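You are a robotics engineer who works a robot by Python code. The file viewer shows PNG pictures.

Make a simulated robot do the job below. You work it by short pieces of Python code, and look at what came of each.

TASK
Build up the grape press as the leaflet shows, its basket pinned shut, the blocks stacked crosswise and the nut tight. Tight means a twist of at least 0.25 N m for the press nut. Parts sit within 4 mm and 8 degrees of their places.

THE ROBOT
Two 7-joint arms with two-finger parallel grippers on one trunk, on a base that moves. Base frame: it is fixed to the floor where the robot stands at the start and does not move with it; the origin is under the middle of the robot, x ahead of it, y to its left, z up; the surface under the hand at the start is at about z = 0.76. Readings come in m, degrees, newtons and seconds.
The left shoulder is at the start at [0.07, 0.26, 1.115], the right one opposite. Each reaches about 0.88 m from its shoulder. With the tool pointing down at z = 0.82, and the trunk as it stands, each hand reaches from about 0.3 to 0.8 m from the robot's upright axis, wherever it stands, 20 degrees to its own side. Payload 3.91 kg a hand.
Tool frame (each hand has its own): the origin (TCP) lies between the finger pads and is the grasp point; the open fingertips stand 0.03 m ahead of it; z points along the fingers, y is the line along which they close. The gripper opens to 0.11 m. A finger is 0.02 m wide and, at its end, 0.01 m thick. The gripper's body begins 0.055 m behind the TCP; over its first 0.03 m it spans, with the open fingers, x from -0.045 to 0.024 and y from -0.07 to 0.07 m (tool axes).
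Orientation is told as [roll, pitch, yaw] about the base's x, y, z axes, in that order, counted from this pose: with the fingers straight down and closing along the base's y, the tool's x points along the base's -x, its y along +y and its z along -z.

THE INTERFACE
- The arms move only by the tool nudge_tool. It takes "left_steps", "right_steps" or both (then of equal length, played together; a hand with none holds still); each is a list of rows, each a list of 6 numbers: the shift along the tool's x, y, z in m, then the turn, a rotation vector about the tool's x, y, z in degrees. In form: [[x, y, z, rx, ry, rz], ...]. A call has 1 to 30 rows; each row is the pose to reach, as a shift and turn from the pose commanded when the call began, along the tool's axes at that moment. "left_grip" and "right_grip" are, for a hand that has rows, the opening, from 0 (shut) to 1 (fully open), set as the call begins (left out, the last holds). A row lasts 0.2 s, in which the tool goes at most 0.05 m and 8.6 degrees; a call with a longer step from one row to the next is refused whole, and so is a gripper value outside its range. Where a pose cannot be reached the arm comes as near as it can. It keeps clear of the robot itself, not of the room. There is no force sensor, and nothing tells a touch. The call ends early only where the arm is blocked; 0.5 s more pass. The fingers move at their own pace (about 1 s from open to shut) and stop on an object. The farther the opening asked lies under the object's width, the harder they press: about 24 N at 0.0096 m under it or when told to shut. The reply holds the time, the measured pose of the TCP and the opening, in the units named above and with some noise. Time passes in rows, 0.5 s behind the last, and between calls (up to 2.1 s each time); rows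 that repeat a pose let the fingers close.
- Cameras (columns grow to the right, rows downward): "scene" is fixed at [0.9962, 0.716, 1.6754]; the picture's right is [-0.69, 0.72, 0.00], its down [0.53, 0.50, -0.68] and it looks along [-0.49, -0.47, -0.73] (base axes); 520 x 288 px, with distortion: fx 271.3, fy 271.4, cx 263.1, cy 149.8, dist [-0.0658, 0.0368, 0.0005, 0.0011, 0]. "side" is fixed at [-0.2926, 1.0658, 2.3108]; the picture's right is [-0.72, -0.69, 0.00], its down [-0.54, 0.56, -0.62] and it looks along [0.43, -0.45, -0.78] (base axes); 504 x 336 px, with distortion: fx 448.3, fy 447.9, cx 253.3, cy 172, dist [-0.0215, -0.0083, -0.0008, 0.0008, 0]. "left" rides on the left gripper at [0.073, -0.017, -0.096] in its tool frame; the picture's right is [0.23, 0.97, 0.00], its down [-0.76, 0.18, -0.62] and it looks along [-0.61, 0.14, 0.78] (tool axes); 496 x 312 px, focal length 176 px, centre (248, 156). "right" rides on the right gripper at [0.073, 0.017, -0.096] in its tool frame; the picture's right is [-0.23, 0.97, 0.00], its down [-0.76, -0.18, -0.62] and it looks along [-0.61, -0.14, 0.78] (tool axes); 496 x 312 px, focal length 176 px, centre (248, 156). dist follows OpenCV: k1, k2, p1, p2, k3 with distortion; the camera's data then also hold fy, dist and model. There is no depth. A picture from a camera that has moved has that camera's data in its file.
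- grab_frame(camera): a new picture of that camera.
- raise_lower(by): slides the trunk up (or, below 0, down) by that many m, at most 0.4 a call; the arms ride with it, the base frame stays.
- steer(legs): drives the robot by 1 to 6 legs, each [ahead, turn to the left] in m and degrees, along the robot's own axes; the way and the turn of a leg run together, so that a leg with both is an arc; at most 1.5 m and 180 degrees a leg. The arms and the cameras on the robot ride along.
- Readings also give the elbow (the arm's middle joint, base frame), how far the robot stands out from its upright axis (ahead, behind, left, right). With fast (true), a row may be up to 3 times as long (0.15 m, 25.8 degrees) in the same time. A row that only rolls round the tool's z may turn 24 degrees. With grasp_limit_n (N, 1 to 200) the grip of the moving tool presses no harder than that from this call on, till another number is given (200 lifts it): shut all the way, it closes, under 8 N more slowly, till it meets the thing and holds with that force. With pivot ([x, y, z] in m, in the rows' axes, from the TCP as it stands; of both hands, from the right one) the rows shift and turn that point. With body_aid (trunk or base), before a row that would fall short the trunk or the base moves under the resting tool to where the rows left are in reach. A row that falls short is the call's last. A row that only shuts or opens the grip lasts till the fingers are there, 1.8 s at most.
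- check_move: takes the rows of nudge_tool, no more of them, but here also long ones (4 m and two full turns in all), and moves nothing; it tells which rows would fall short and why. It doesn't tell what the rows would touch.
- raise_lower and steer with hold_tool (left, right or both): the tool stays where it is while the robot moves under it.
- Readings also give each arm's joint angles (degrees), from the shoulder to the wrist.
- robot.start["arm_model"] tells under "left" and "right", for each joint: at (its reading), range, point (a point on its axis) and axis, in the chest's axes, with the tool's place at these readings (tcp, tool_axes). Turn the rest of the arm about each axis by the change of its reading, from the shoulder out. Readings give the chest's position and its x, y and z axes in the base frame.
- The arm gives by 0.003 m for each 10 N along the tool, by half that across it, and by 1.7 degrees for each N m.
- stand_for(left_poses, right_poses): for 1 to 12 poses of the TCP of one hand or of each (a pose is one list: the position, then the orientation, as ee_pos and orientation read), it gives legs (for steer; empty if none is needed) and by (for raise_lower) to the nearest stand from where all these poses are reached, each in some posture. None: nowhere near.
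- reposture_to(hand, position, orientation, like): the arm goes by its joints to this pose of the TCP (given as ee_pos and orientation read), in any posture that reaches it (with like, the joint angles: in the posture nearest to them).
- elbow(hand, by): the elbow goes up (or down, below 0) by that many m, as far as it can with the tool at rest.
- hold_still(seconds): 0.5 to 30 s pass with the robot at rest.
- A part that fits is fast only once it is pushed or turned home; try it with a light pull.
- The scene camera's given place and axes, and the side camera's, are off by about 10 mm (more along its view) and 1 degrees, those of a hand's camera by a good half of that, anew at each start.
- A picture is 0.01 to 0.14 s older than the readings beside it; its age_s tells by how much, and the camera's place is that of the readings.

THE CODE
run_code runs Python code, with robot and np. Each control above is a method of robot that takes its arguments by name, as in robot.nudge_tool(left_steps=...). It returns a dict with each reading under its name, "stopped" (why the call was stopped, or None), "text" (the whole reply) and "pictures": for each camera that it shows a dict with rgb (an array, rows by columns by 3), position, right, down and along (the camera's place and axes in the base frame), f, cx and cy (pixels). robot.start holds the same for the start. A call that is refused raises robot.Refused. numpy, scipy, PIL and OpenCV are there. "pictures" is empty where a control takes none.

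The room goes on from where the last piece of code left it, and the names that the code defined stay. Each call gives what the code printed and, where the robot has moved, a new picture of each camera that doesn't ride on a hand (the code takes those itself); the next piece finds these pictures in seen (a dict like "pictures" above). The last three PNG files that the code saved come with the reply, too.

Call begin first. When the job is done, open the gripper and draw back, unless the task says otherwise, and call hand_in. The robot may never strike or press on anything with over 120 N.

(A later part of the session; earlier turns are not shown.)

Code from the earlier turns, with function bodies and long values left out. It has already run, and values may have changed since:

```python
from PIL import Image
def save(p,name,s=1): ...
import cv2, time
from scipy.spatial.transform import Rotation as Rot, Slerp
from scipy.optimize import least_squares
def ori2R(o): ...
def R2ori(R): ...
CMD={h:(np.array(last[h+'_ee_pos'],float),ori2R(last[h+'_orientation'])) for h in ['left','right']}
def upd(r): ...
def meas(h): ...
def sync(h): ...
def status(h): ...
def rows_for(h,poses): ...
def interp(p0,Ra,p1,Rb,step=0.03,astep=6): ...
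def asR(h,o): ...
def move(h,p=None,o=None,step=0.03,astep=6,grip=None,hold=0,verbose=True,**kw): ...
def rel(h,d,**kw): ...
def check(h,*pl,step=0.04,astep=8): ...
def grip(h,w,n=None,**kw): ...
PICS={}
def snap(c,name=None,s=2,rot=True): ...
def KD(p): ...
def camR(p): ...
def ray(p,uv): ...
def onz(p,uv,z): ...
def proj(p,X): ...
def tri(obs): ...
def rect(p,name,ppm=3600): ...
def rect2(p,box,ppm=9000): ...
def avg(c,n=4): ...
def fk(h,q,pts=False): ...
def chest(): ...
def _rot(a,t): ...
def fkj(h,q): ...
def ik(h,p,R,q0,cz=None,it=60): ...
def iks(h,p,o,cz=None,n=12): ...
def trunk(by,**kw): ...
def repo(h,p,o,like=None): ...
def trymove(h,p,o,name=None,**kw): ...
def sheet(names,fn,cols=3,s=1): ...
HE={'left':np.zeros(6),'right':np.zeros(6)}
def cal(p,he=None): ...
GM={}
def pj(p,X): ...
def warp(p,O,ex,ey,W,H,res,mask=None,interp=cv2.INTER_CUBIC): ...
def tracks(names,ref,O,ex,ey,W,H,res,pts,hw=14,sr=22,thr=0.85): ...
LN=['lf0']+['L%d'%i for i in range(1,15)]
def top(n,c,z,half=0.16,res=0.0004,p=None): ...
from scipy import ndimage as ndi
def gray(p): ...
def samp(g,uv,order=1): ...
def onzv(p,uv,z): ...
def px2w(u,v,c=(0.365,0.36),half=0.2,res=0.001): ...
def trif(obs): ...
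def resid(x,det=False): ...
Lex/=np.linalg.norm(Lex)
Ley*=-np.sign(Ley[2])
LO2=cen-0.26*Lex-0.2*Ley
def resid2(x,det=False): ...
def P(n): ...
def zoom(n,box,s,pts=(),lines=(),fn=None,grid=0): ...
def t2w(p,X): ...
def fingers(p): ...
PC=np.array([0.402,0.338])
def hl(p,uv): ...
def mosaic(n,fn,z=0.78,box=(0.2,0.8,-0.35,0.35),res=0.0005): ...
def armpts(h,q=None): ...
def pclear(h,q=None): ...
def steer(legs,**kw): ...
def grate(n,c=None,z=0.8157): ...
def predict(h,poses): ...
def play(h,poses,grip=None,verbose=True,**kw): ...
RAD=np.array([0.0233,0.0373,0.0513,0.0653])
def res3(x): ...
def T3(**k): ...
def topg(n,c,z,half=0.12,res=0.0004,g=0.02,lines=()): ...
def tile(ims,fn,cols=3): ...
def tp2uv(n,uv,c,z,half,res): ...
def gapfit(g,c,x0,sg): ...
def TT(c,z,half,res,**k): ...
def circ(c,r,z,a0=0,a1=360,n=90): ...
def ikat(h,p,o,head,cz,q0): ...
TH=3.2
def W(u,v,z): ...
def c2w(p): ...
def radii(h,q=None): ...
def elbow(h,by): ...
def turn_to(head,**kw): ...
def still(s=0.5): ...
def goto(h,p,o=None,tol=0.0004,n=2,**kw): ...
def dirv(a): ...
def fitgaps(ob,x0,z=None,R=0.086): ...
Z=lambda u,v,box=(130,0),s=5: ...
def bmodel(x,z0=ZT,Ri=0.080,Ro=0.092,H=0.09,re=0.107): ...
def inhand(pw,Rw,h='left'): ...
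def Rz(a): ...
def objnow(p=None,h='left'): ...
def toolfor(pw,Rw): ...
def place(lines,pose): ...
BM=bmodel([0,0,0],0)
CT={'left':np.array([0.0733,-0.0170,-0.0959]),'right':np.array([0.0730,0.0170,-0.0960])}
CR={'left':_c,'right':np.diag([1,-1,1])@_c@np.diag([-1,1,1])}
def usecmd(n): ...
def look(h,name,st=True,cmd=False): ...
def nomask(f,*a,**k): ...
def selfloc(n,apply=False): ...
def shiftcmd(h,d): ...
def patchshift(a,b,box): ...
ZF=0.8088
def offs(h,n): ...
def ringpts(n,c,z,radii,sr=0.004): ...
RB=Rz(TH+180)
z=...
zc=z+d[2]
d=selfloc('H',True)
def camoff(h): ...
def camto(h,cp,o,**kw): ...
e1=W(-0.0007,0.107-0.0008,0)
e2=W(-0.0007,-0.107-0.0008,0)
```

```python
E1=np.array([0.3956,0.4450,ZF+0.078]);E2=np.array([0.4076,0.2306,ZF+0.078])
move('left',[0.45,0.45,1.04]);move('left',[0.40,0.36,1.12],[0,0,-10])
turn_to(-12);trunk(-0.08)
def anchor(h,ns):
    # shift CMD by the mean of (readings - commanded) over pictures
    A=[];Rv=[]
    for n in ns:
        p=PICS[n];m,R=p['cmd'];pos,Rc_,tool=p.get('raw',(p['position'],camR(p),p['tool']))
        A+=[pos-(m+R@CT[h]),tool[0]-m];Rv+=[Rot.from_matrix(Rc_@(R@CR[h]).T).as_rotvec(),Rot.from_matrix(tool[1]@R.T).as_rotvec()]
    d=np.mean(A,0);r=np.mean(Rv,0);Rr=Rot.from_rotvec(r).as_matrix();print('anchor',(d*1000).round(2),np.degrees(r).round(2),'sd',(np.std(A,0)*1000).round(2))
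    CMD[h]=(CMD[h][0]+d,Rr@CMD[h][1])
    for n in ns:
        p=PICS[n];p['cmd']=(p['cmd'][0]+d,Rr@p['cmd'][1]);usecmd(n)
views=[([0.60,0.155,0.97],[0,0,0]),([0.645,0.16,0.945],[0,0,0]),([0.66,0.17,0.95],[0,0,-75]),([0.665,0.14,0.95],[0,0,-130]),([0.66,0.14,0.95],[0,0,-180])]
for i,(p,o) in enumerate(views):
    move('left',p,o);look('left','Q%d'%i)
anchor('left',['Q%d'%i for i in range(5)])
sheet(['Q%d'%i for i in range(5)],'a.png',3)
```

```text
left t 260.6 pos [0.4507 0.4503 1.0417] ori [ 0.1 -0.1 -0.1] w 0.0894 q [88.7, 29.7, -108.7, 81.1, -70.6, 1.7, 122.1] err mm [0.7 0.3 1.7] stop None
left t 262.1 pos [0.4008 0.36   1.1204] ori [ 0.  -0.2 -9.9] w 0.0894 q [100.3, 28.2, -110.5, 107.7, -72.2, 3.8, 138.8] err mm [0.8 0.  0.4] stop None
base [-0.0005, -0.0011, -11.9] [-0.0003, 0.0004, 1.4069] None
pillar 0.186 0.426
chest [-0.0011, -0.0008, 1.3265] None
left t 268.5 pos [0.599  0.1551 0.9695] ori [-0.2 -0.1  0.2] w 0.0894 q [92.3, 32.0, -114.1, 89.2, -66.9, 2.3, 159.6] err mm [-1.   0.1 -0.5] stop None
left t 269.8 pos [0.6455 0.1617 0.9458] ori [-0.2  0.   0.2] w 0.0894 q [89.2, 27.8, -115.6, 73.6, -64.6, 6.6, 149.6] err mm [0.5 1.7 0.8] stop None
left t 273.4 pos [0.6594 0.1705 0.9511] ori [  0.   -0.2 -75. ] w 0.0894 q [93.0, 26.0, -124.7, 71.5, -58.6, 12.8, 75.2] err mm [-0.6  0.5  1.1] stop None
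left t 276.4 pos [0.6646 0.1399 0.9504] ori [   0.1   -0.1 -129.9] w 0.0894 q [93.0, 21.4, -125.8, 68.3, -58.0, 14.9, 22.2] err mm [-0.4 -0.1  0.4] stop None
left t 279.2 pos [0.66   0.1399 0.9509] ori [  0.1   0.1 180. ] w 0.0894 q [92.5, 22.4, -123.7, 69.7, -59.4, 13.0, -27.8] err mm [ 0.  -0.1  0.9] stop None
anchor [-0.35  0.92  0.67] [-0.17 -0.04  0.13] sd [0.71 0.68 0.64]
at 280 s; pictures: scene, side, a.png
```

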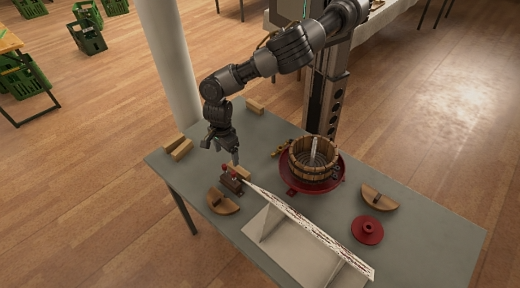

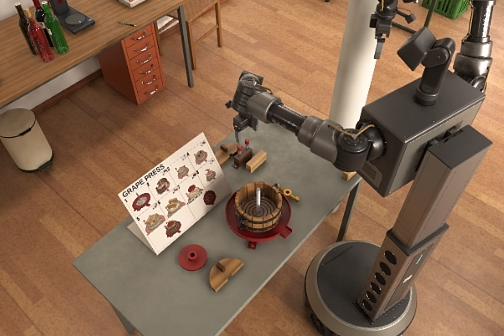

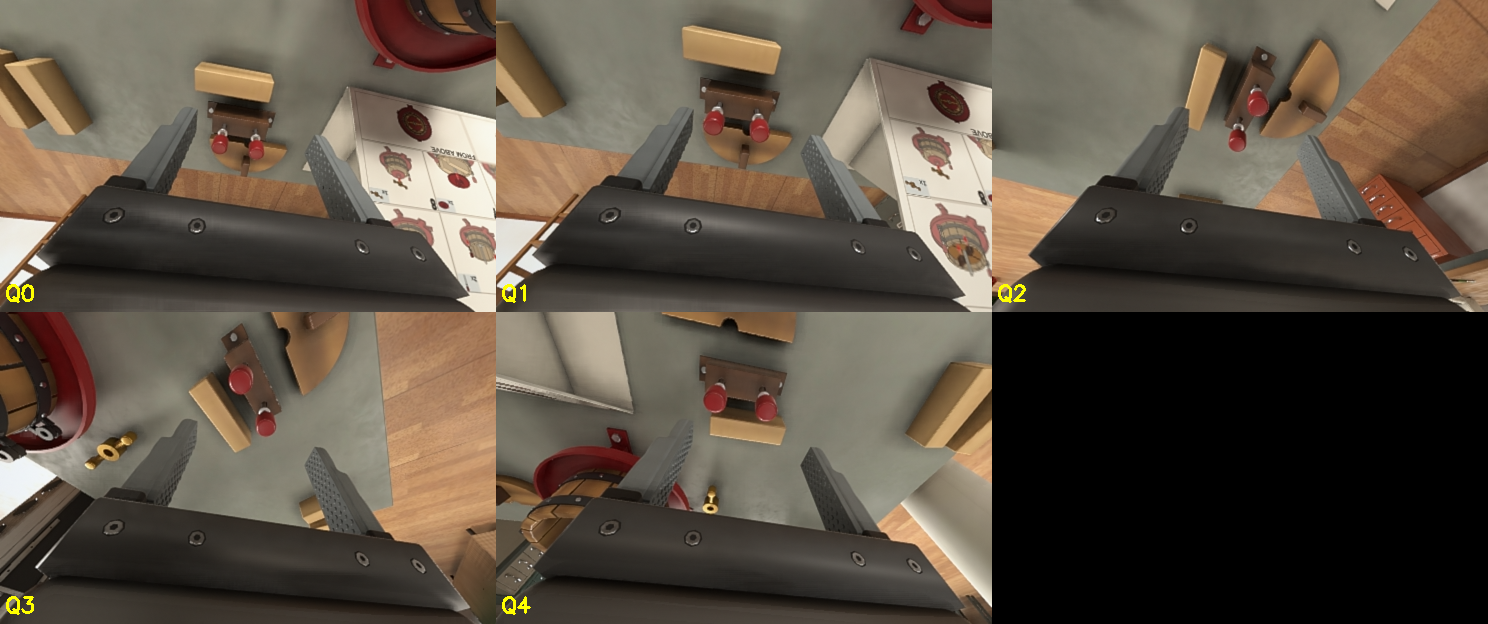

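```python
BX={'Q0':(198,95,278,175),'Q1':(198,75,278,155),'Q2':(215,75,295,155),'Q3':(215,48,295,128),'Q4':(208,40,288,120),'N7':(222,55,302,135)}
tile([zoom(n,b,6.5,grid=10) for n,b in BX.items()],'a.png')
```

```text
at 280 s; pictures: a.png
```

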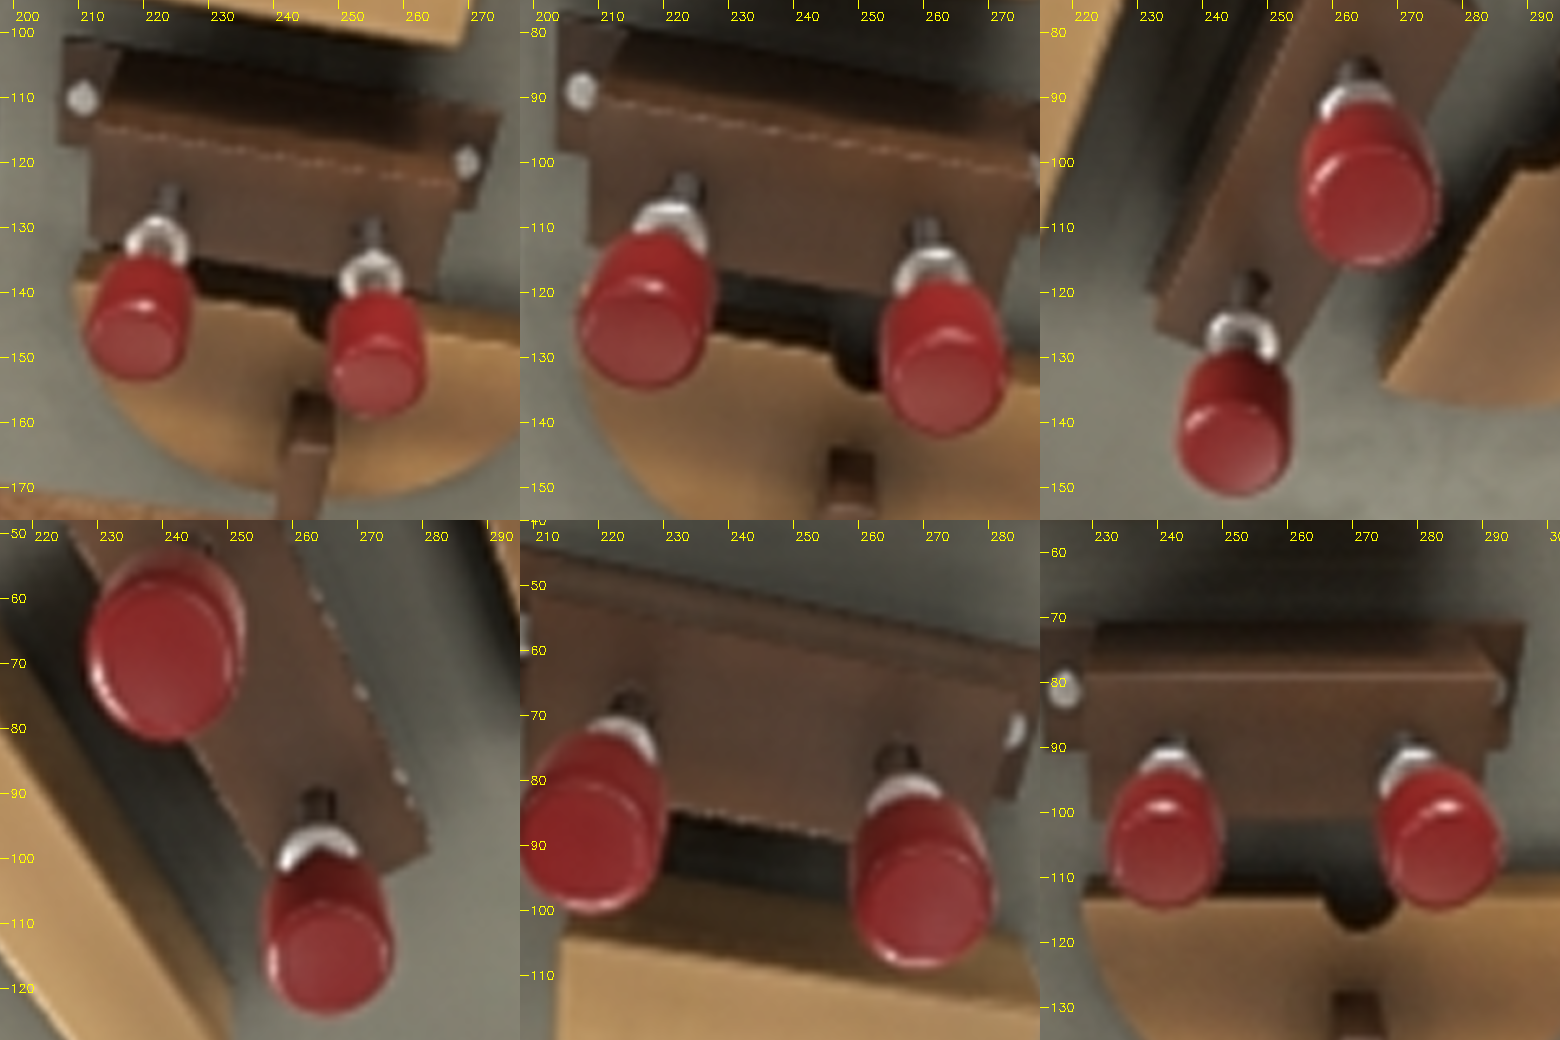

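```python
def TB(BX,s,**k): return T3(**{n:(uv[0]/s+BX[n][0],uv[1]/s+BX[n][1]) for n,uv in k.items()})
ta=TB(BX,6.5,Q0=(136,341),Q1=(121,336),Q2=(194,447),Q3=(329,437),Q4=(405,393));print('top a',ta)
tb=TB(BX,6.5,Q0=(378,378),Q1=(424,384),Q2=(331,205),Q3=(163,140),Q4=(65,326));print('top b',tb)
ha=TB(BX,6.5,Q0=(170,197),Q1=(165,188),Q2=(212,286),Q3=(320,284),Q4=(378,241));print('hole a',ha)
hb=TB(BX,6.5,Q0=(372,233),Q1=(404,231),Q2=(320,73),Q4=(111,188));print('hole b',hb)
ca=TB(BX,6.5,Q0=(157,243),Q1=(150,232),Q2=(203,338),Q3=(319,336),Q4=(385,290));print('collar a',ca)
def pinmodel(top_,ax=np.array([0,0,1.]),L=0.135):
    top_=np.array(top_);ax=ax/np.linalg.norm(ax);e1=np.cross(ax,[0,1,0]);e1/=np.linalg.norm(e1);e2=np.cross(ax,e1);a=np.radians(np.linspace(0,360,25))[:,None]
    C=lambda d,r: top_-d*ax+r*(np.cos(a)*e1+np.sin(a)*e2)
    return [C(0,0.0085),C(0.026,0.009),C(0.046,0.0065),np.array([top_,top_-L*ax])]
tile([zoom(n,b,6.5,lines=pinmodel(ta[0],ta[0]-ha[0],0.075)+pinmodel(tb[0],tb[0]-hb[0],0.075)) for n,b in BX.items()],'a.png')
```

```text
top a (array([0.6722, 0.1276, 0.8716]), [[-0.2, -0.0], [-0.2, 0.4], [-0.5, -0.0], [-0.4, 0.6], [-0.8, -1.2]])
top b (array([0.6695, 0.178 , 0.8714]), [[-0.1, -0.2], [-0.1, 0.5], [-0.5, -0.2], [-0.1, 0.2], [-0.4, -0.5]])
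hole a (array([0.6757, 0.1274, 0.8052]), [[-0.3, -0.3], [-0.3, 0.8], [-0.3, -0.4], [-0.2, 0.4], [-0.5, -0.4]])
hole b (array([0.6726, 0.1787, 0.8061]), [[-0.4, -0.6], [-0.0, 0.8], [-0.1, -0.1], [-0.5, 0.1]])
collar a (array([0.6738, 0.1272, 0.8301]), [[-0.0, -0.3], [-0.2, 0.7], [-0.3, -0.3], [0.0, 0.3], [-0.3, -0.3]])
at 280 s; pictures: a.png
```

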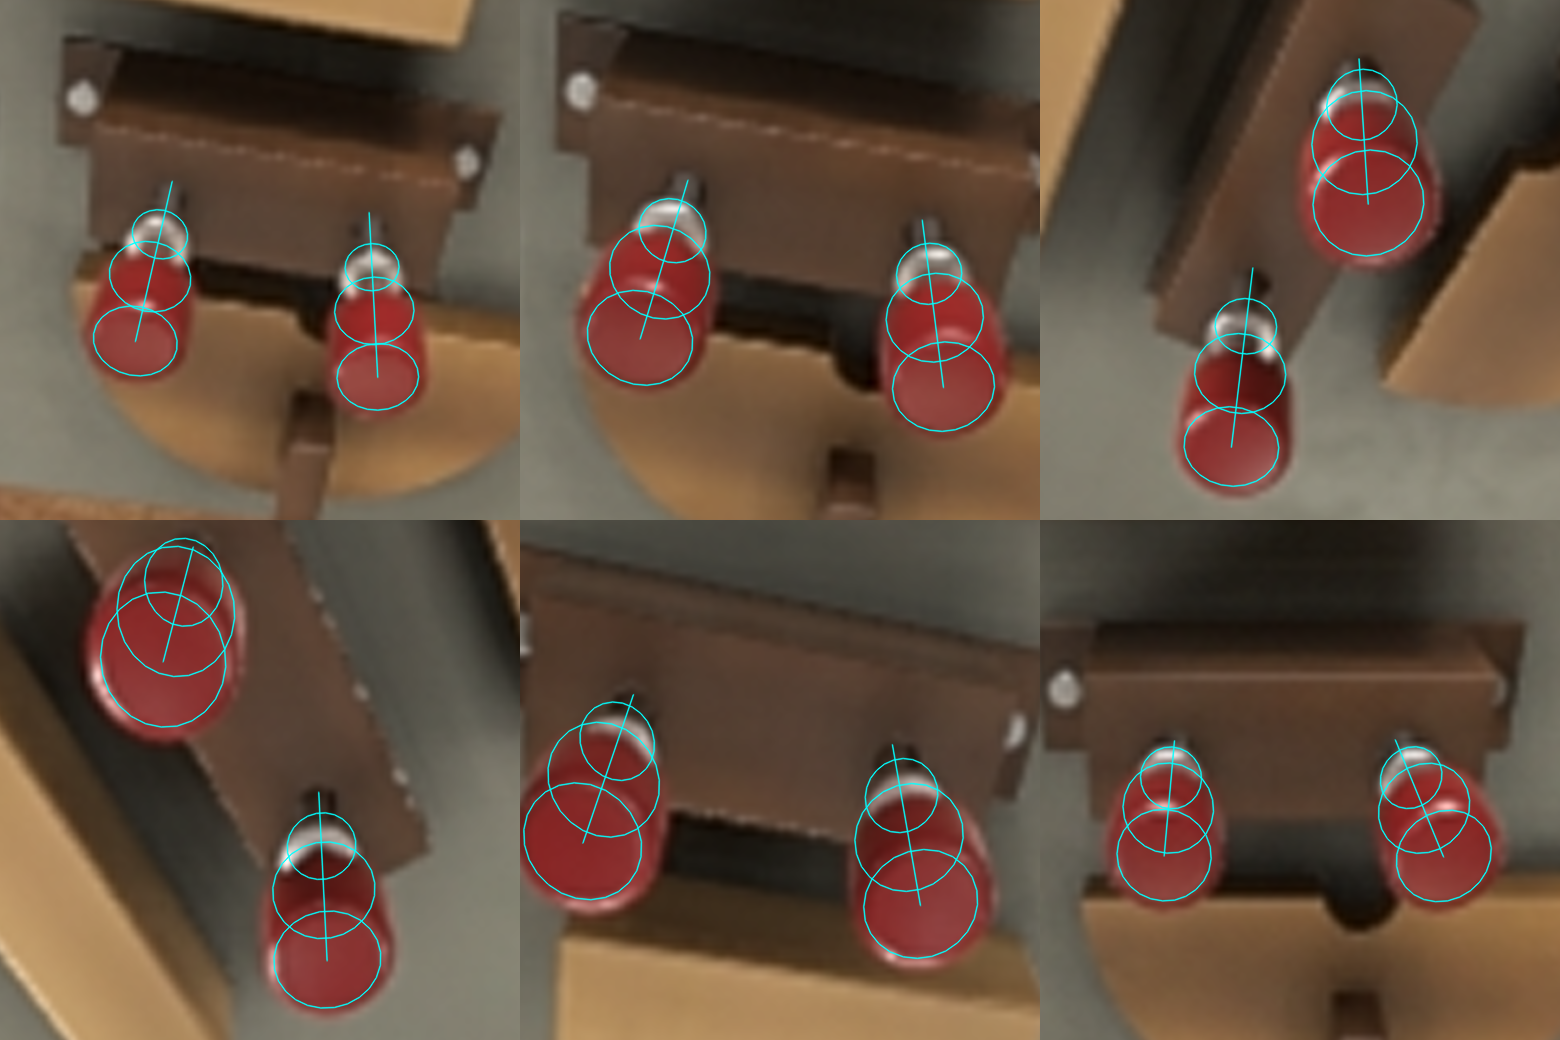

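```python
gp=np.array([0.6722,0.1783,0.8715])
move('left',[0.67,0.17,0.95],[0,0,-88],grip=0.05/0.11)
move('left',gp+[0,0,0.045],[0,0,-88],step=0.02)
look('left','G1',cmd=True);offs('left','G1')
zoom('G1',(190,30,330,170),7,lines=pinmodel(tb[0],tb[0]-hb[0],0.066)+pinmodel(ta[0],ta[0]-ha[0],0.066),fn='a.png');
```

```text
left t 283.3 pos [0.6698 0.1689 0.9502] ori [  0.2   0.3 -88. ] w 0.0506 q [84.4, 26.7, -104.9, 62.4, -72.3, 3.2, 50.9] err mm [-0.2 -1.1  0.2] stop None
left t 284.2 pos [0.6719 0.177  0.9152] ori [  0.1   0.3 -88.2] w 0.0506 q [81.0, 26.0, -106.0, 58.1, -69.0, 3.1, 47.7] err mm [-0.3 -1.3 -1.3] stop None
read-cmd mm [-0.8 -0.1  1. ] [-0.2 -1.2 -1.1] deg [ 0.28 -0.13 -0.18] [ 0.3  -0.09 -0.2 ]
at 285 s; pictures: scene, side, a.png
```

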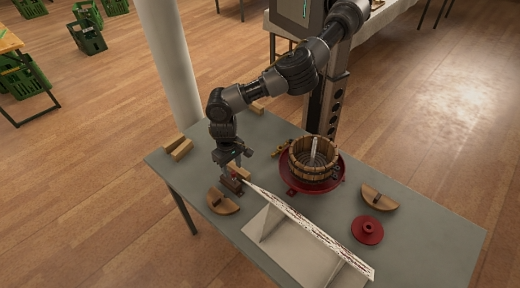

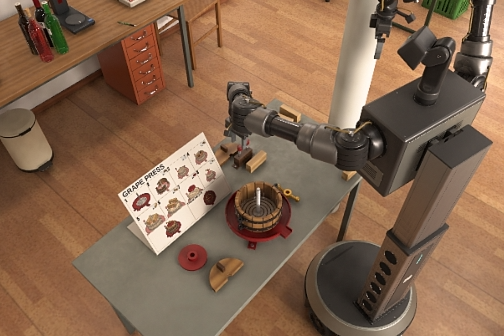

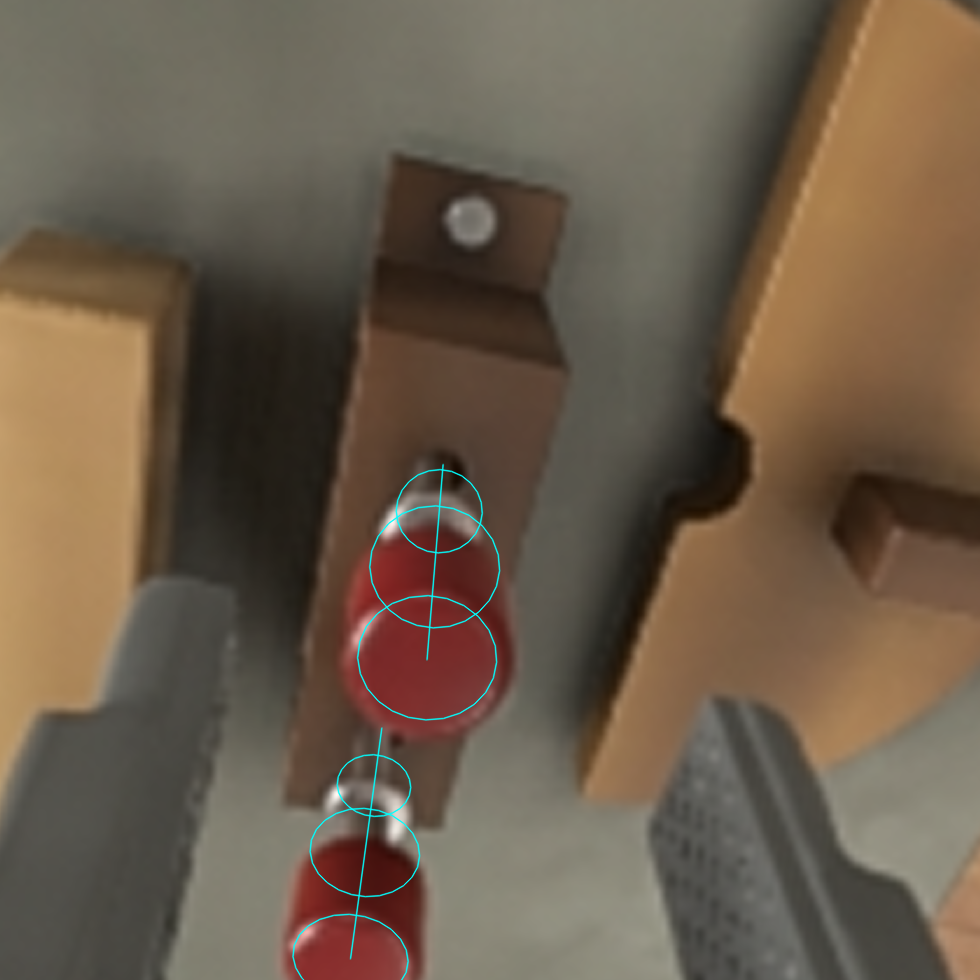

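```python
gp=np.array([0.6722,0.1779,0.8715])
move('left',gp,[0,0,-88],step=0.012,hold=1)
grip('left',0.028);grip('left',0.0,n=24)
look('left','G2',cmd=True);offs('left','G2')
rel('left',[0,0,0.02],step=0.005);rel('left',[0,0,0.055],step=0.01)
look('left','G3',cmd=True);offs('left','G3')
def tpin(p,L=0.11): return pinmodel(p['tool'][0],-p['tool'][1][:,2],L)
tile([zoom(n,(215,45,295,165),8,lines=tpin(PICS[n]),grid=10) for n in ['G2','G3']],'a.png',2)
```

```text
left t 285.9 pos [0.6722 0.1768 0.8722] ori [  0.    0.5 -88.2] w 0.0506 q [76.5, 23.1, -107.2, 50.9, -64.8, 3.7, 44.5] err mm [ 0.  -1.1  0.7] stop None
left t 286.9 pos [0.6721 0.177  0.8726] ori [  0.    0.5 -88.2] w 0.0283 q [76.5, 23.1, -107.2, 50.9, -64.9, 3.7, 44.4] err mm [-0.1 -0.9  1.1] stop None
left t 287.9 pos [0.6723 0.177  0.8725] ori [  0.    0.5 -88.2] w 0.0197 q [76.5, 23.0, -107.3, 50.8, -64.9, 3.8, 44.4] err mm [ 0.1 -0.9  1. ] stop None
read-cmd mm [-0.7  1.1  0.6] [ 0.1 -0.9  1. ] deg [ 0.36 -0.19 -0.19] [ 0.5   0.02 -0.2 ]
left t 289.7 pos [0.6713 0.1774 0.8912] ori [  0.    0.5 -88.2] w 0.0197 q [78.4, 24.6, -106.1, 54.4, -67.0, 2.9, 45.9] err mm [-0.9 -0.5 -0.3] stop None
left t 291.3 pos [0.6714 0.1768 0.9481] ori [  0.1   0.3 -88.2] w 0.0197 q [85.1, 27.3, -106.5, 62.4, -71.5, 4.4, 50.3] err mm [-0.8 -1.1  1.6] stop None
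read-cmd mm [ 0.1 -1.8 -0.5] [-0.6 -1.2  1.3] deg [ 0.29 -0.07 -0.23] [ 0.4  -0.09 -0.1 ]
at 292 s; pictures: scene, side, a.png
```

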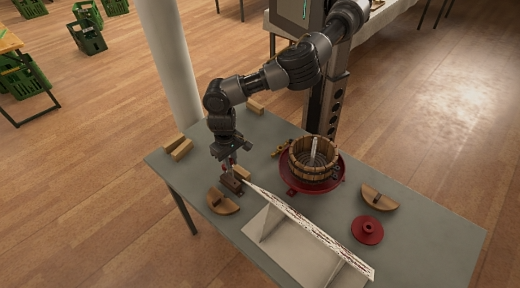

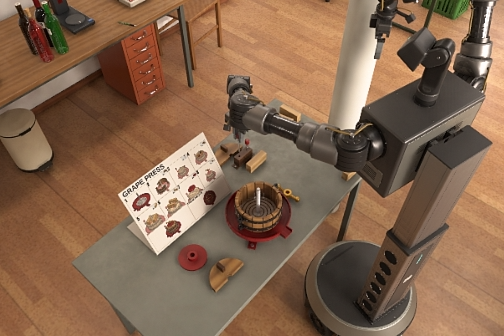

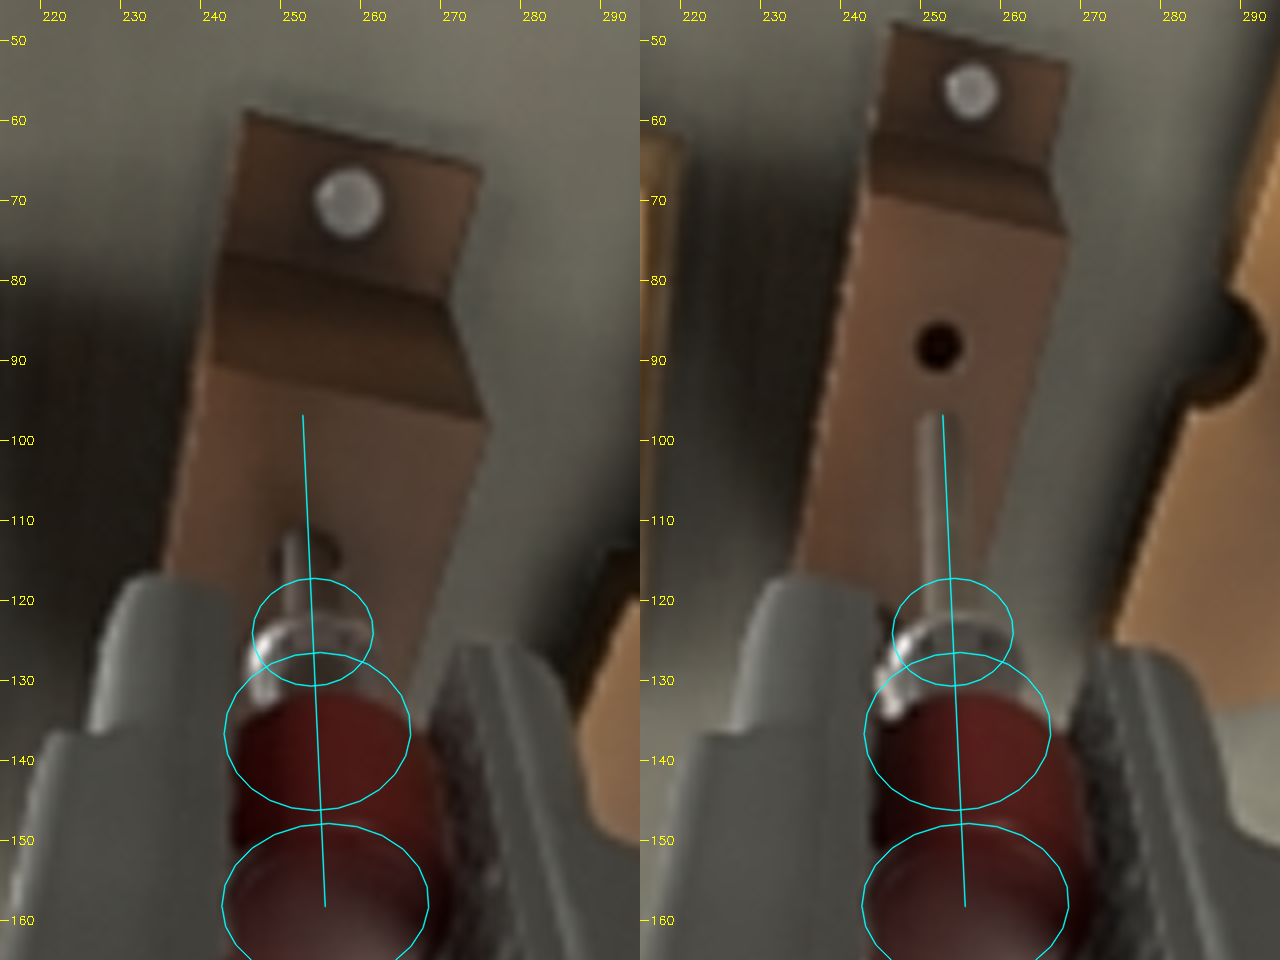

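```python
move('left',[0.62,0.17,0.99],[0,0,-87]);move('left',[0.52,0.10,0.99],[0,0,-87])
look('left','G4',cmd=True)
def intool(n,uv,zt):
    p=P(n);m,R=PICS[n]['tool'];o,d=ray(p,uv);o=R.T@(o-m);d=R.T@d;return o+d*(zt-o[2])/d[2]
def tview(n,zt,half=0.02,res=0.00008,c=(0,0)):
    m,R=PICS[n]['tool'];N=int(2*half/res);im=warp(P(n),m+R@np.array([c[0]+half,c[1]-half,zt]),R[:,1],-R[:,0],N,N,res)[0]
    for k in range(-3,4):
        u=int(round((half+k*0.005)/res));cv2.line(im,(u,N//2-4),(u,N//2+4),(0,255,255));cv2.line(im,(N//2-4,u),(N//2+4,u),(0,255,255))
    cv2.putText(im,'z=%.3f'%zt,(5,15),0,0.5,(255,255,0));return im
tile([tview('G4',z) for z in [0.0,0.024,0.042]],'b.png')
zoom('G4',(220,80,290,190),10,grid=10,fn='a.png');
```

```text
left t 292.9 pos [0.6184 0.1681 0.9905] ori [  0.    0.1 -87.3] w 0.0197 q [93.2, 32.9, -111.7, 85.1, -70.4, 4.3, 67.3] err mm [-1.6 -1.9  0.5] stop None
left t 294.4 pos [0.5202 0.1003 0.9906] ori [  0.1   0.1 -87.3] w 0.0197 q [94.3, 28.2, -111.5, 107.3, -70.4, -2.1, 92.8] err mm [0.2 0.3 0.6] stop None
at 295 s; pictures: scene, side, b.png, a.png
```

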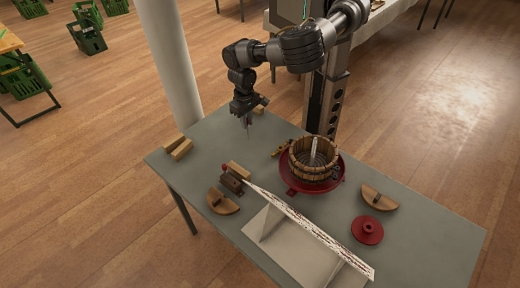

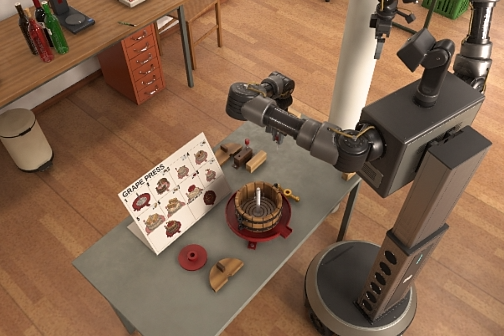

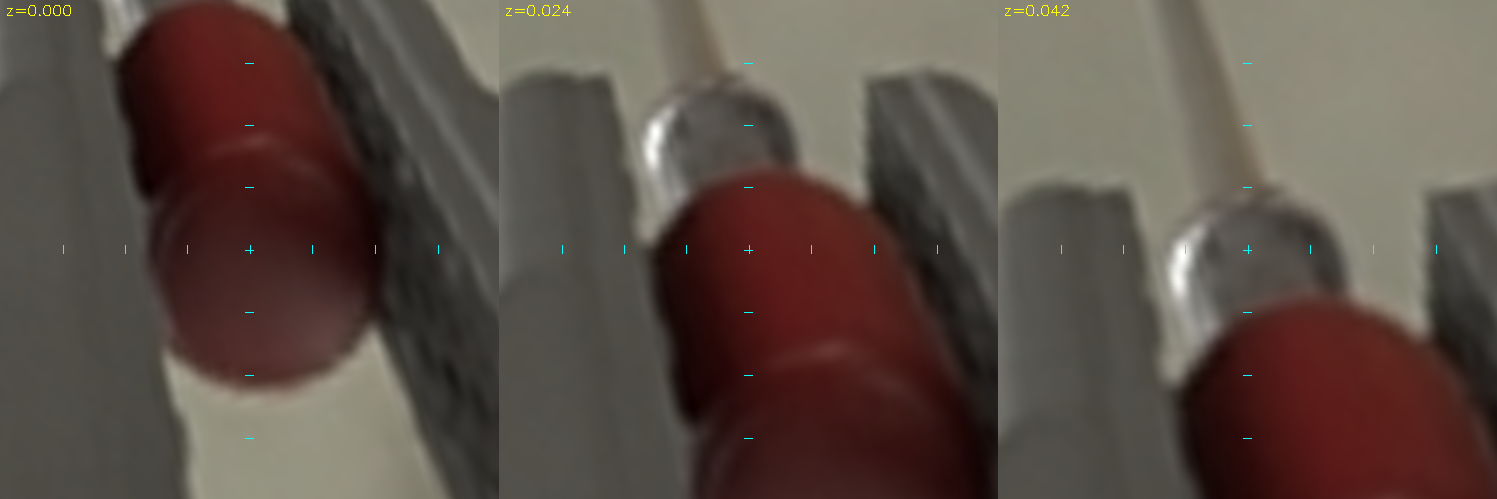

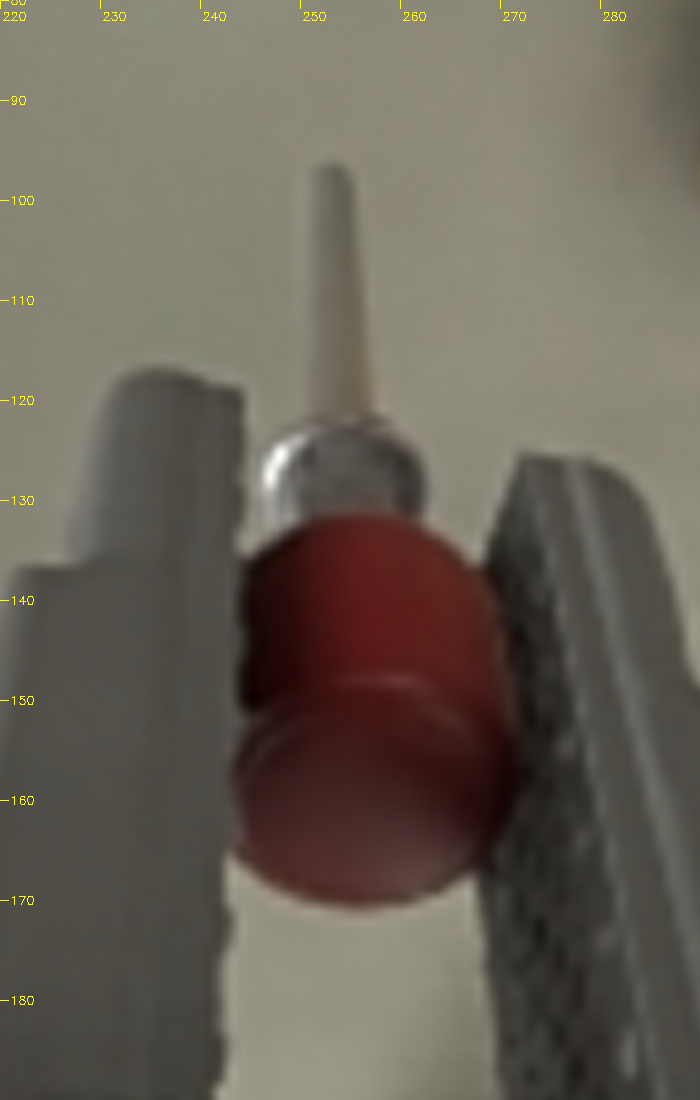

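```python
TIP=intool('G4',(253.0,98.0),0.112);print(TIP)
rel('left',[-0.02,0,0.04]);trunk(0.08);turn_to(12)
RP1=ori2R([0,0,TH-90])
def tipto(X,R,**kw): return move('left',np.array(X)-R@TIP,R,**kw)
move('left',[0.46,0.44,1.11],RP1)
tipto(E1+[0,0,0.05],RP1);look('left','I0');
tipto(E1+[0,0,0.012],RP1,step=0.015);look('left','I1');anchor('left',['I0','I1']);d=selfloc('I1',True)
def eyeview(n,E,s=9):
    uv=proj(P(n),E)[0];return zoom(n,(uv[0]-30,uv[1]-35,uv[0]+30,uv[1]+45),s,lines=[circ(E,0.009,E[2]),circ(E,0.0035,E[2]),circ(E,0.0035,E[2]-0.055)],pts=[t2w(PICS[n],TIP)])
a=eyeview('I1',E1);b=zoom('I1',(100,0,400,240),3);Image.fromarray(np.hstack([a,b])).save('a.png')
```

```text
[-0.002   0.0008  0.112 ]
left t 295.7 pos [0.5002 0.099  1.0294] ori [  0.    0.1 -87.3] w 0.0197 q [100.4, 28.3, -112.6, 114.4, -70.4, 1.3, 99.3] err mm [ 0.2 -1.  -0.6] stop None
chest [0.0001, -0.0009, 1.4024] None
base [-0.0014, 0.0013, 11.9] [0.001, 0.0016, 1.4021] None
pillar 0.189 0.631
left t 301.3 pos [0.4595 0.4376 1.1112] ori [  0.2   0.2 -86.7] w 0.0197 q [104.0, 39.2, -120.4, 96.5, -67.6, 8.1, 47.2] err mm [-0.5 -2.4  1.2] stop None
left t 302.4 pos [0.3934 0.4446 1.051 ] ori [  0.2   0.2 -86.7] w 0.0197 q [98.4, 46.2, -123.1, 107.2, -62.5, -2.4, 50.0] err mm [-1.3 -2.4  2.2] stop None
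left t 304.1 pos [0.3955 0.446  1.0119] ori [  0.1   0.2 -86.7] w 0.0197 q [93.2, 45.1, -123.4, 103.4, -59.1, -5.0, 47.6] err mm [ 0.8 -1.   1.1] stop None
anchor [ 0.24 -1.2   0.93] [ 0.21 -0.14  0.06] sd [0.65 0.63 0.45]
I1 true-assumed mm [ 0.99 -0.8  -0.87] 93 0.18
at 305 s; pictures: scene, side, a.png
```

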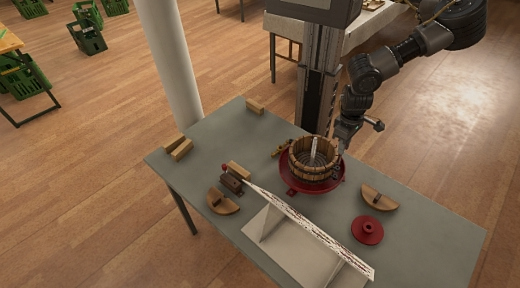

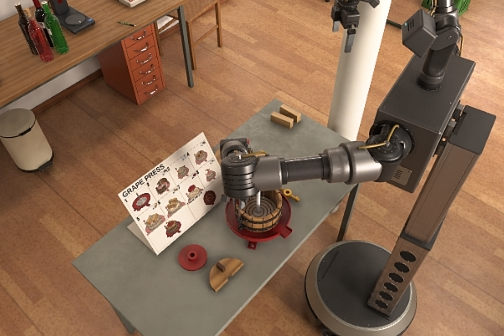

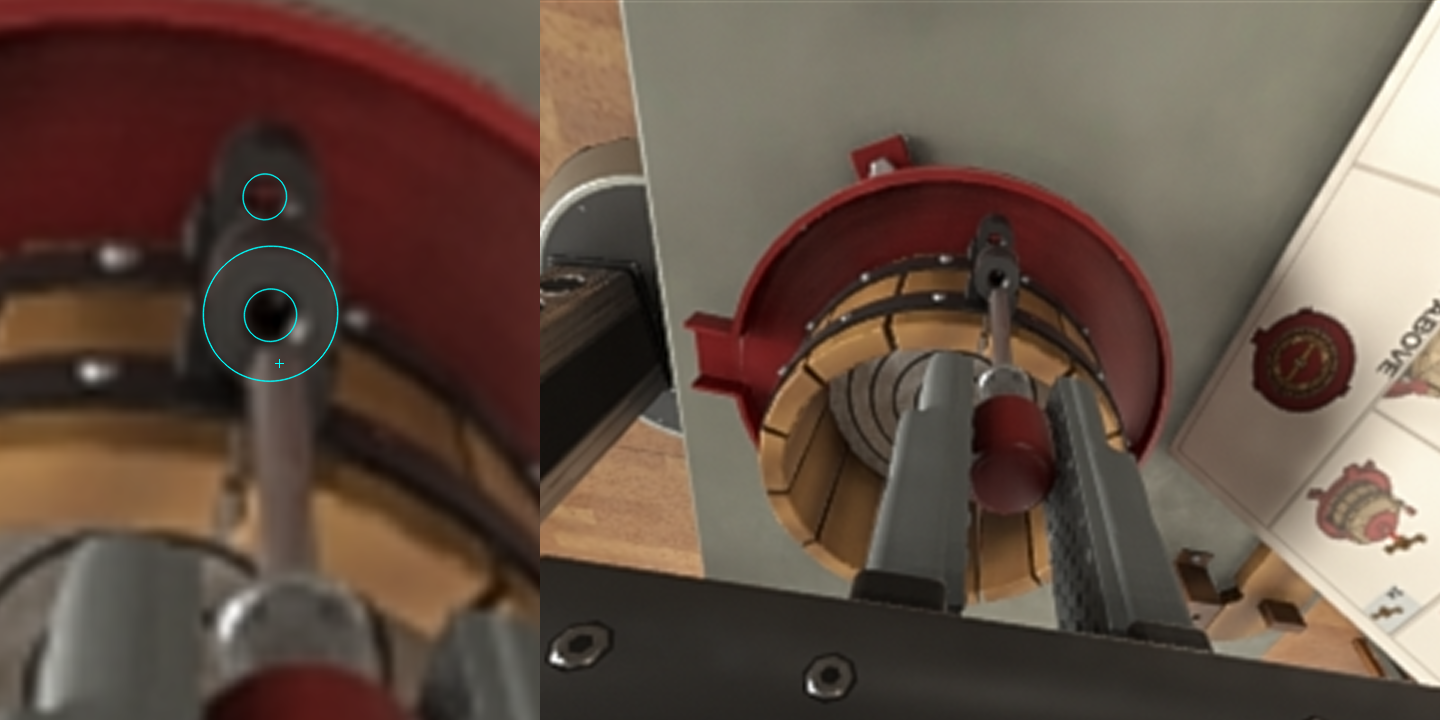

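```python
shiftcmd('left',d);ims=[]
for dz in [0.003,-0.002,-0.007]:
    tipto(E1+[0,0,dz],RP1,step=0.003,verbose=False);n='I%d'%len(ims);look('left',n,cmd=True);d=selfloc(n,True);ims.append(eyeview(n,E1,8))
    print(dz,'pin shift',patchshift('G4',n,(246,124,266,140)))
    if d[2]>0.0015: break
tile(ims,'a.png')
```

```text
I0 true-assumed mm [-0.93  0.06  2.17] 62 0.12
0.003 pin shift [ 0.02 -0.06  0.92]
at 306 s; pictures: scene, side, a.png
```

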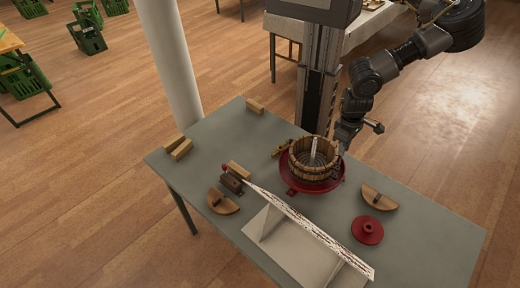

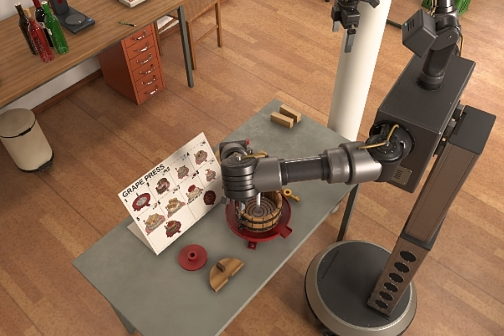

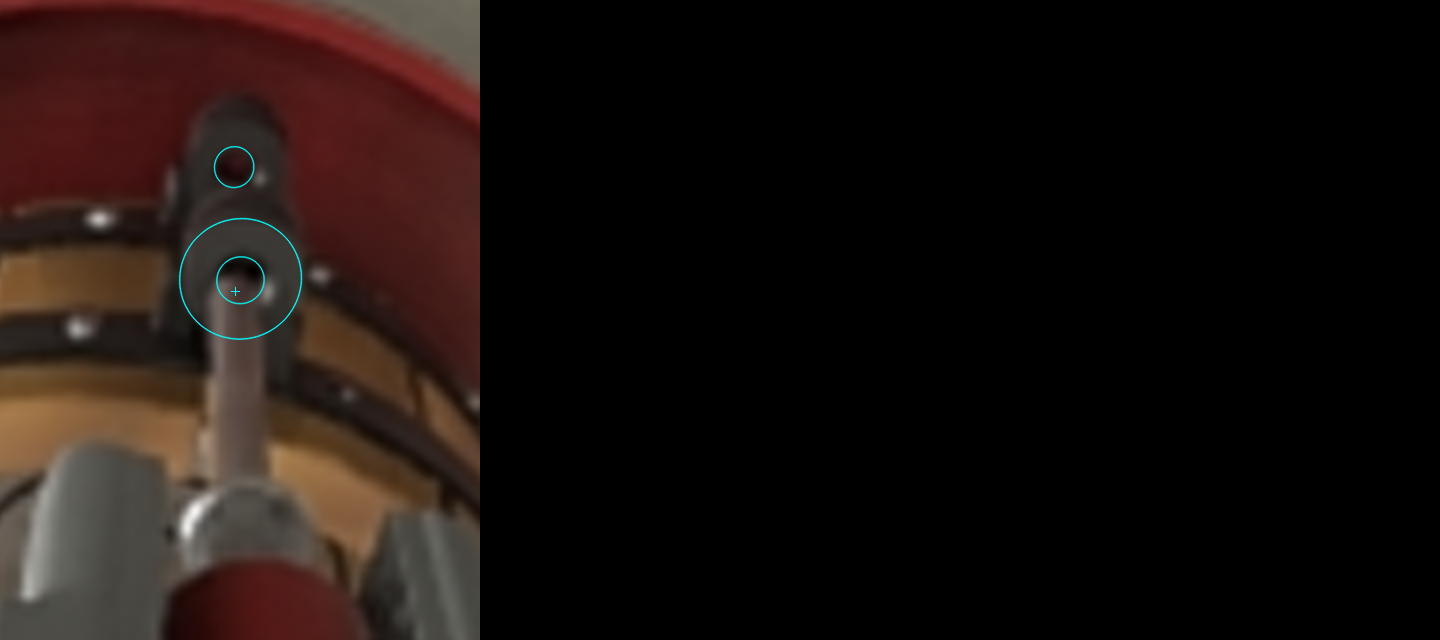

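```python
# leaflet landmarks: patches with triangulated 3D points
LM=[]
refs={}
for ref in ['lf0','L13','L4','L12','L14','L1','L6','L7','L5']:
    im,ok=warp(P(ref),LO2,Lex,Ley,520,400,0.001,GM['left']);refs[ref]=(cv2.GaussianBlur(cv2.cvtColor(im,cv2.COLOR_RGB2GRAY).astype(np.float32),(0,0),1.0),ok)
pts=[]
for ref in ['L13','L4','L12','L14']:
    g,ok=refs[ref];mk=np.zeros(g.shape,np.uint8);mk[85:338,50:452]=255;mk[~ndi.binary_erosion(ok,iterations=15)]=0
    for q in pts: cv2.circle(mk,(int(q[1][0]),int(q[1][1])),16,0,-1)
    c=cv2.goodFeaturesToTrack(g,60,0.02,18,mask=mk,blockSize=11)
    if c is not None: pts+=[(ref,q) for q in c[:,0]]
for ref,q in pts:
    t=tracks(LN[:8]+LN[10:],ref,LO2,Lex,Ley,520,400,0.001,[q],sr=5,thr=0.85) if False else None
    x,y=int(q[0]),int(q[1]);T=refs[ref][0][y-14:y+15,x-14:x+15];obs=[]
    for n,(g,ok) in refs.items():
        if not ok[y-18:y+19,x-18:x+19].all(): continue
        c=cv2.matchTemplate(g[y-19:y+20,x-19:x+20],T,cv2.TM_CCOEFF_NORMED);j,i=np.unravel_index(c.argmax(),c.shape)
        if c[j,i]<0.85 or min(i,j)<1 or max(i,j)>9: continue
        dx=i-5+(c[j,i-1]-c[j,i+1])/(2*(c[j,i-1]-2*c[j,i]+c[j,i+1]));dy=j-5+(c[j-1,i]-c[j+1,i])/(2*(c[j-1,i]-2*c[j,i]+c[j+1,i]))
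        obs.append((P(n),pj(P(n),LO2+(x+dx)*0.001*Lex+(y+dy)*0.001*Ley)[0]))
    if len(obs)>=3: LM.append((x,y,T,trif(obs)))
print(len(LM))
def leafobs(n,sr=8):
    p=P(n);mk=np.zeros((312,496),bool);mk[205:]=True
    im,ok=warp(p,LO2,Lex,Ley,520,400,0.001,mk);g=cv2.GaussianBlur(cv2.cvtColor(im,cv2.COLOR_RGB2GRAY).astype(np.float32),(0,0),1.0);out=[]
    for x,y,T,X in LM:
        if not ok[y-16:y+17,x-16:x+17].all(): continue
        c=cv2.matchTemplate(g[y-14-sr:y+15+sr,x-14-sr:x+15+sr],T,cv2.TM_CCOEFF_NORMED);j,i=np.unravel_index(c.argmax(),c.shape)
        if c[j,i]<0.86 or min(i,j)<1 or max(i,j)>=2*sr: continue
        dx=i-sr+(c[j,i-1]-c[j,i+1])/(2*(c[j,i-1]-2*c[j,i]+c[j,i+1]));dy=j-sr+(c[j-1,i]-c[j+1,i])/(2*(c[j-1,i]-2*c[j,i]+c[j+1,i]))
        out.append((X,pj(p,LO2+(x+dx)*0.001*Lex+(y+dy)*0.001*Ley)[0]))
    return out
def loc(n,apply=True,rings=True,extra=(),q=False):
    p=P(n);L=leafobs(n)+list(extra);o=np.zeros((0,3))
    if rings:
        try:
            o=nomask(ringpts,n,PC,0.8157,RAD,0.005)
            if o.ndim<2: o=np.zeros((0,3))
        except Exception: pass
    m=PICS[n]['tool'][0]
    def cam(x):
        Rr=Rot.from_rotvec(x[3:]).as_matrix();c=dict(p);c['position']=m+Rr@(p['position']-m)+x[:3];c['right'],c['down'],c['along']=(Rr@camR(p)).T;return c
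    def r(x):
        c=cam(x);a=np.ravel([pj(c,X)[0]-uv for X,uv in L]);b=np.zeros(0)
        if len(o): X=onzv(c,o[:,1:],0.8157);b=(np.hypot(*(X[:,:2]-PC).T)-RAD[o[:,0].astype(int)])*400
        return np.r_[a,b,x[:3]/0.003*0.15,x[3:]/0.003*0.15]
    f=least_squares(r,np.zeros(6),loss='cauchy',f_scale=0.25,x_scale=0.001);x=f.x
    if not q: print(n,'true-assumed mm',(x[:3]*1000).round(2),'deg',np.degrees(x[3:]).round(2),'n',len(L),len(o),'res',np.median(np.abs(f.fun)).round(2))
    if apply:
        Q=PICS[n];Rr=Rot.from_rotvec(x[3:]).as_matrix();Q['position']=m+Rr@(Q['position']-m)+x[:3];Q['right'],Q['down'],Q['along']=(Rr@camR(Q)).T;Q['tool']=(m+x[:3],Rr@Q['tool'][1])
    return x
for n in ['I1','I0']:
    usecmd(n);x=loc(n);print('tip-eye',((t2w(PICS[n],TIP)-E1)*1000).round(2))
tile([eyeview(n,E1,8) for n in ['I1','I0']],'a.png',2)
```

```text
94
I1 true-assumed mm [ 0.9  -1.05 -1.13] deg [ 0.03 -0.01 -0.01] n 28 89 res 0.07
tip-eye [ 1.44 -1.78 11.79]
I0 true-assumed mm [-0.32 -0.94  0.03] deg [-0.09  0.24  0.05] n 27 64 res 0.06
tip-eye [-0.79 -1.12  3.03]
at 306 s; pictures: a.png
```

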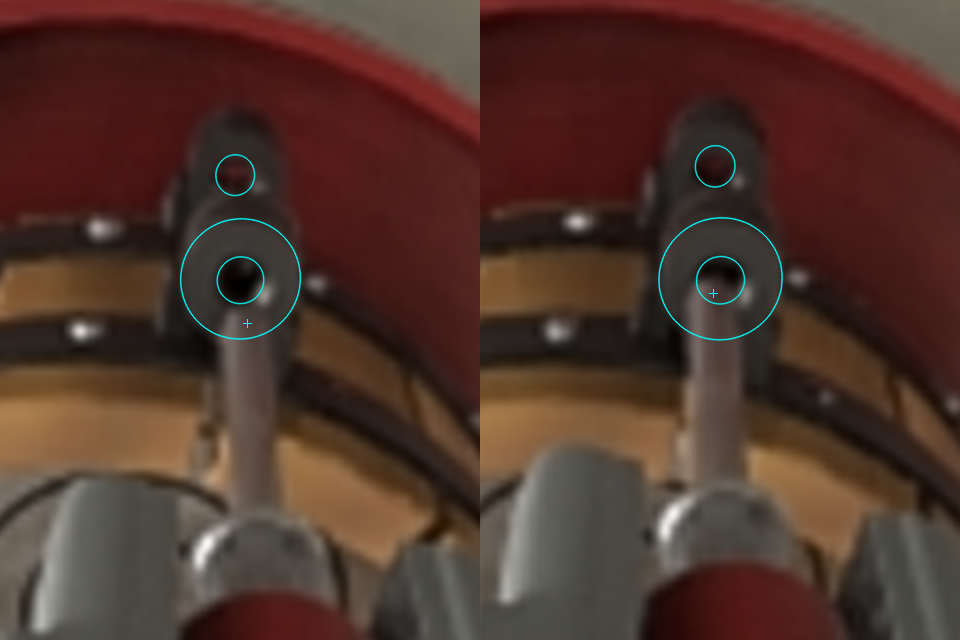

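```python
shiftcmd('left',np.array([-0.0005,-0.0009,0]))
def descend(E,R,dzs,ref,gain=0.5):
    ims=[]
    for dz in dzs:
        tipto(E+[0,0,dz],R,step=0.004,verbose=False);n='I%d'%len(ims);look('left',n,cmd=True);x=loc(n,q=True);e=t2w(PICS[n],TIP)-E-[0,0,dz];ims.append(eyeview(n,E,6))
        s=patchshift(ref,n,(246,124,266,140));print(dz,'tip err',(e*1000).round(2),'deg',np.degrees(x[3:]).round(2),'pin shift',s)
        if e[2]>0.0015 or np.abs(s[:2]).max()>0.9: print('resistance');break
        shiftcmd('left',np.r_[e[:2]*gain,0])
    tile(ims,'a.png',4)
descend(E1,RP1,[0.002,-0.002,-0.006,-0.012,-0.02,-0.035,-0.048,-0.054],'G4')
```

```text
0.002 tip err [-0.25 -0.42 -0.51] deg [-0.07  0.15  0.09] pin shift [-0.07 -0.05  0.92]
-0.002 tip err [-0.14 -0.1  -0.27] deg [-0.05  0.16  0.1 ] pin shift [-0.01 -0.13  0.93]
-0.006 tip err [ 0.14 -0.71  0.02] deg [-0.18  0.05  0.06] pin shift [-0.08  0.01  0.91]
-0.012 tip err [ 0.26 -0.12 -0.12] deg [-0.3   0.1   0.01] pin shift [0.12 0.25 0.94]
-0.02 tip err [ 0.31 -0.1  -0.11] deg [-0.25  0.07  0.08] pin shift [0.16 0.38 0.9 ]
-0.035 tip err [ 0.2  -0.01  0.28] deg [-0.36  0.07  0.04] pin shift [-0.32  0.84  0.73]
-0.048 tip err [ 0.    0.26 -0.03] deg [-0.24  0.13  0.02] pin shift [-0.21  0.59  0.65]
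-0.054 tip err [-0.49 -0.01  0.13] deg [-0.23  0.08  0.03] pin shift [-0.1   0.65  0.69]
Traceback (most recent call last):
  File "code64", line 11, in <module>
    descend(E1,RP1,[0.002,-0.002,-0.006,-0.012,-0.02,-0.035,-0.048,-0.054],'G4')
    ~~~~~~~^^^^^^^^^^^^^^^^^^^^^^^^^^^^^^^^^^^^^^^^^^^^^^^^^^^^^^^^^^^^^^^^^^^^^
  File "code64", line 10, in descend
    tile(ims,'a.png',4)
    ~~~~^^^^^^^^^^^^^^^
  File "code24", line 26, in tile
    Image.fromarray(np.vstack([np.hstack(ims[i:i+cols]) for i in range(0,len(ims),cols)])).save(fn)
                               ~~~~~~~~~^^^^^^^^^^^^^^^
ValueError: all the input array dimensions except for the concatenation axis must match exactly, but along dimension 0, the array at index 0 has size 480 and the array at index 2 has size 479
at 317 s; pictures: scene, side
```

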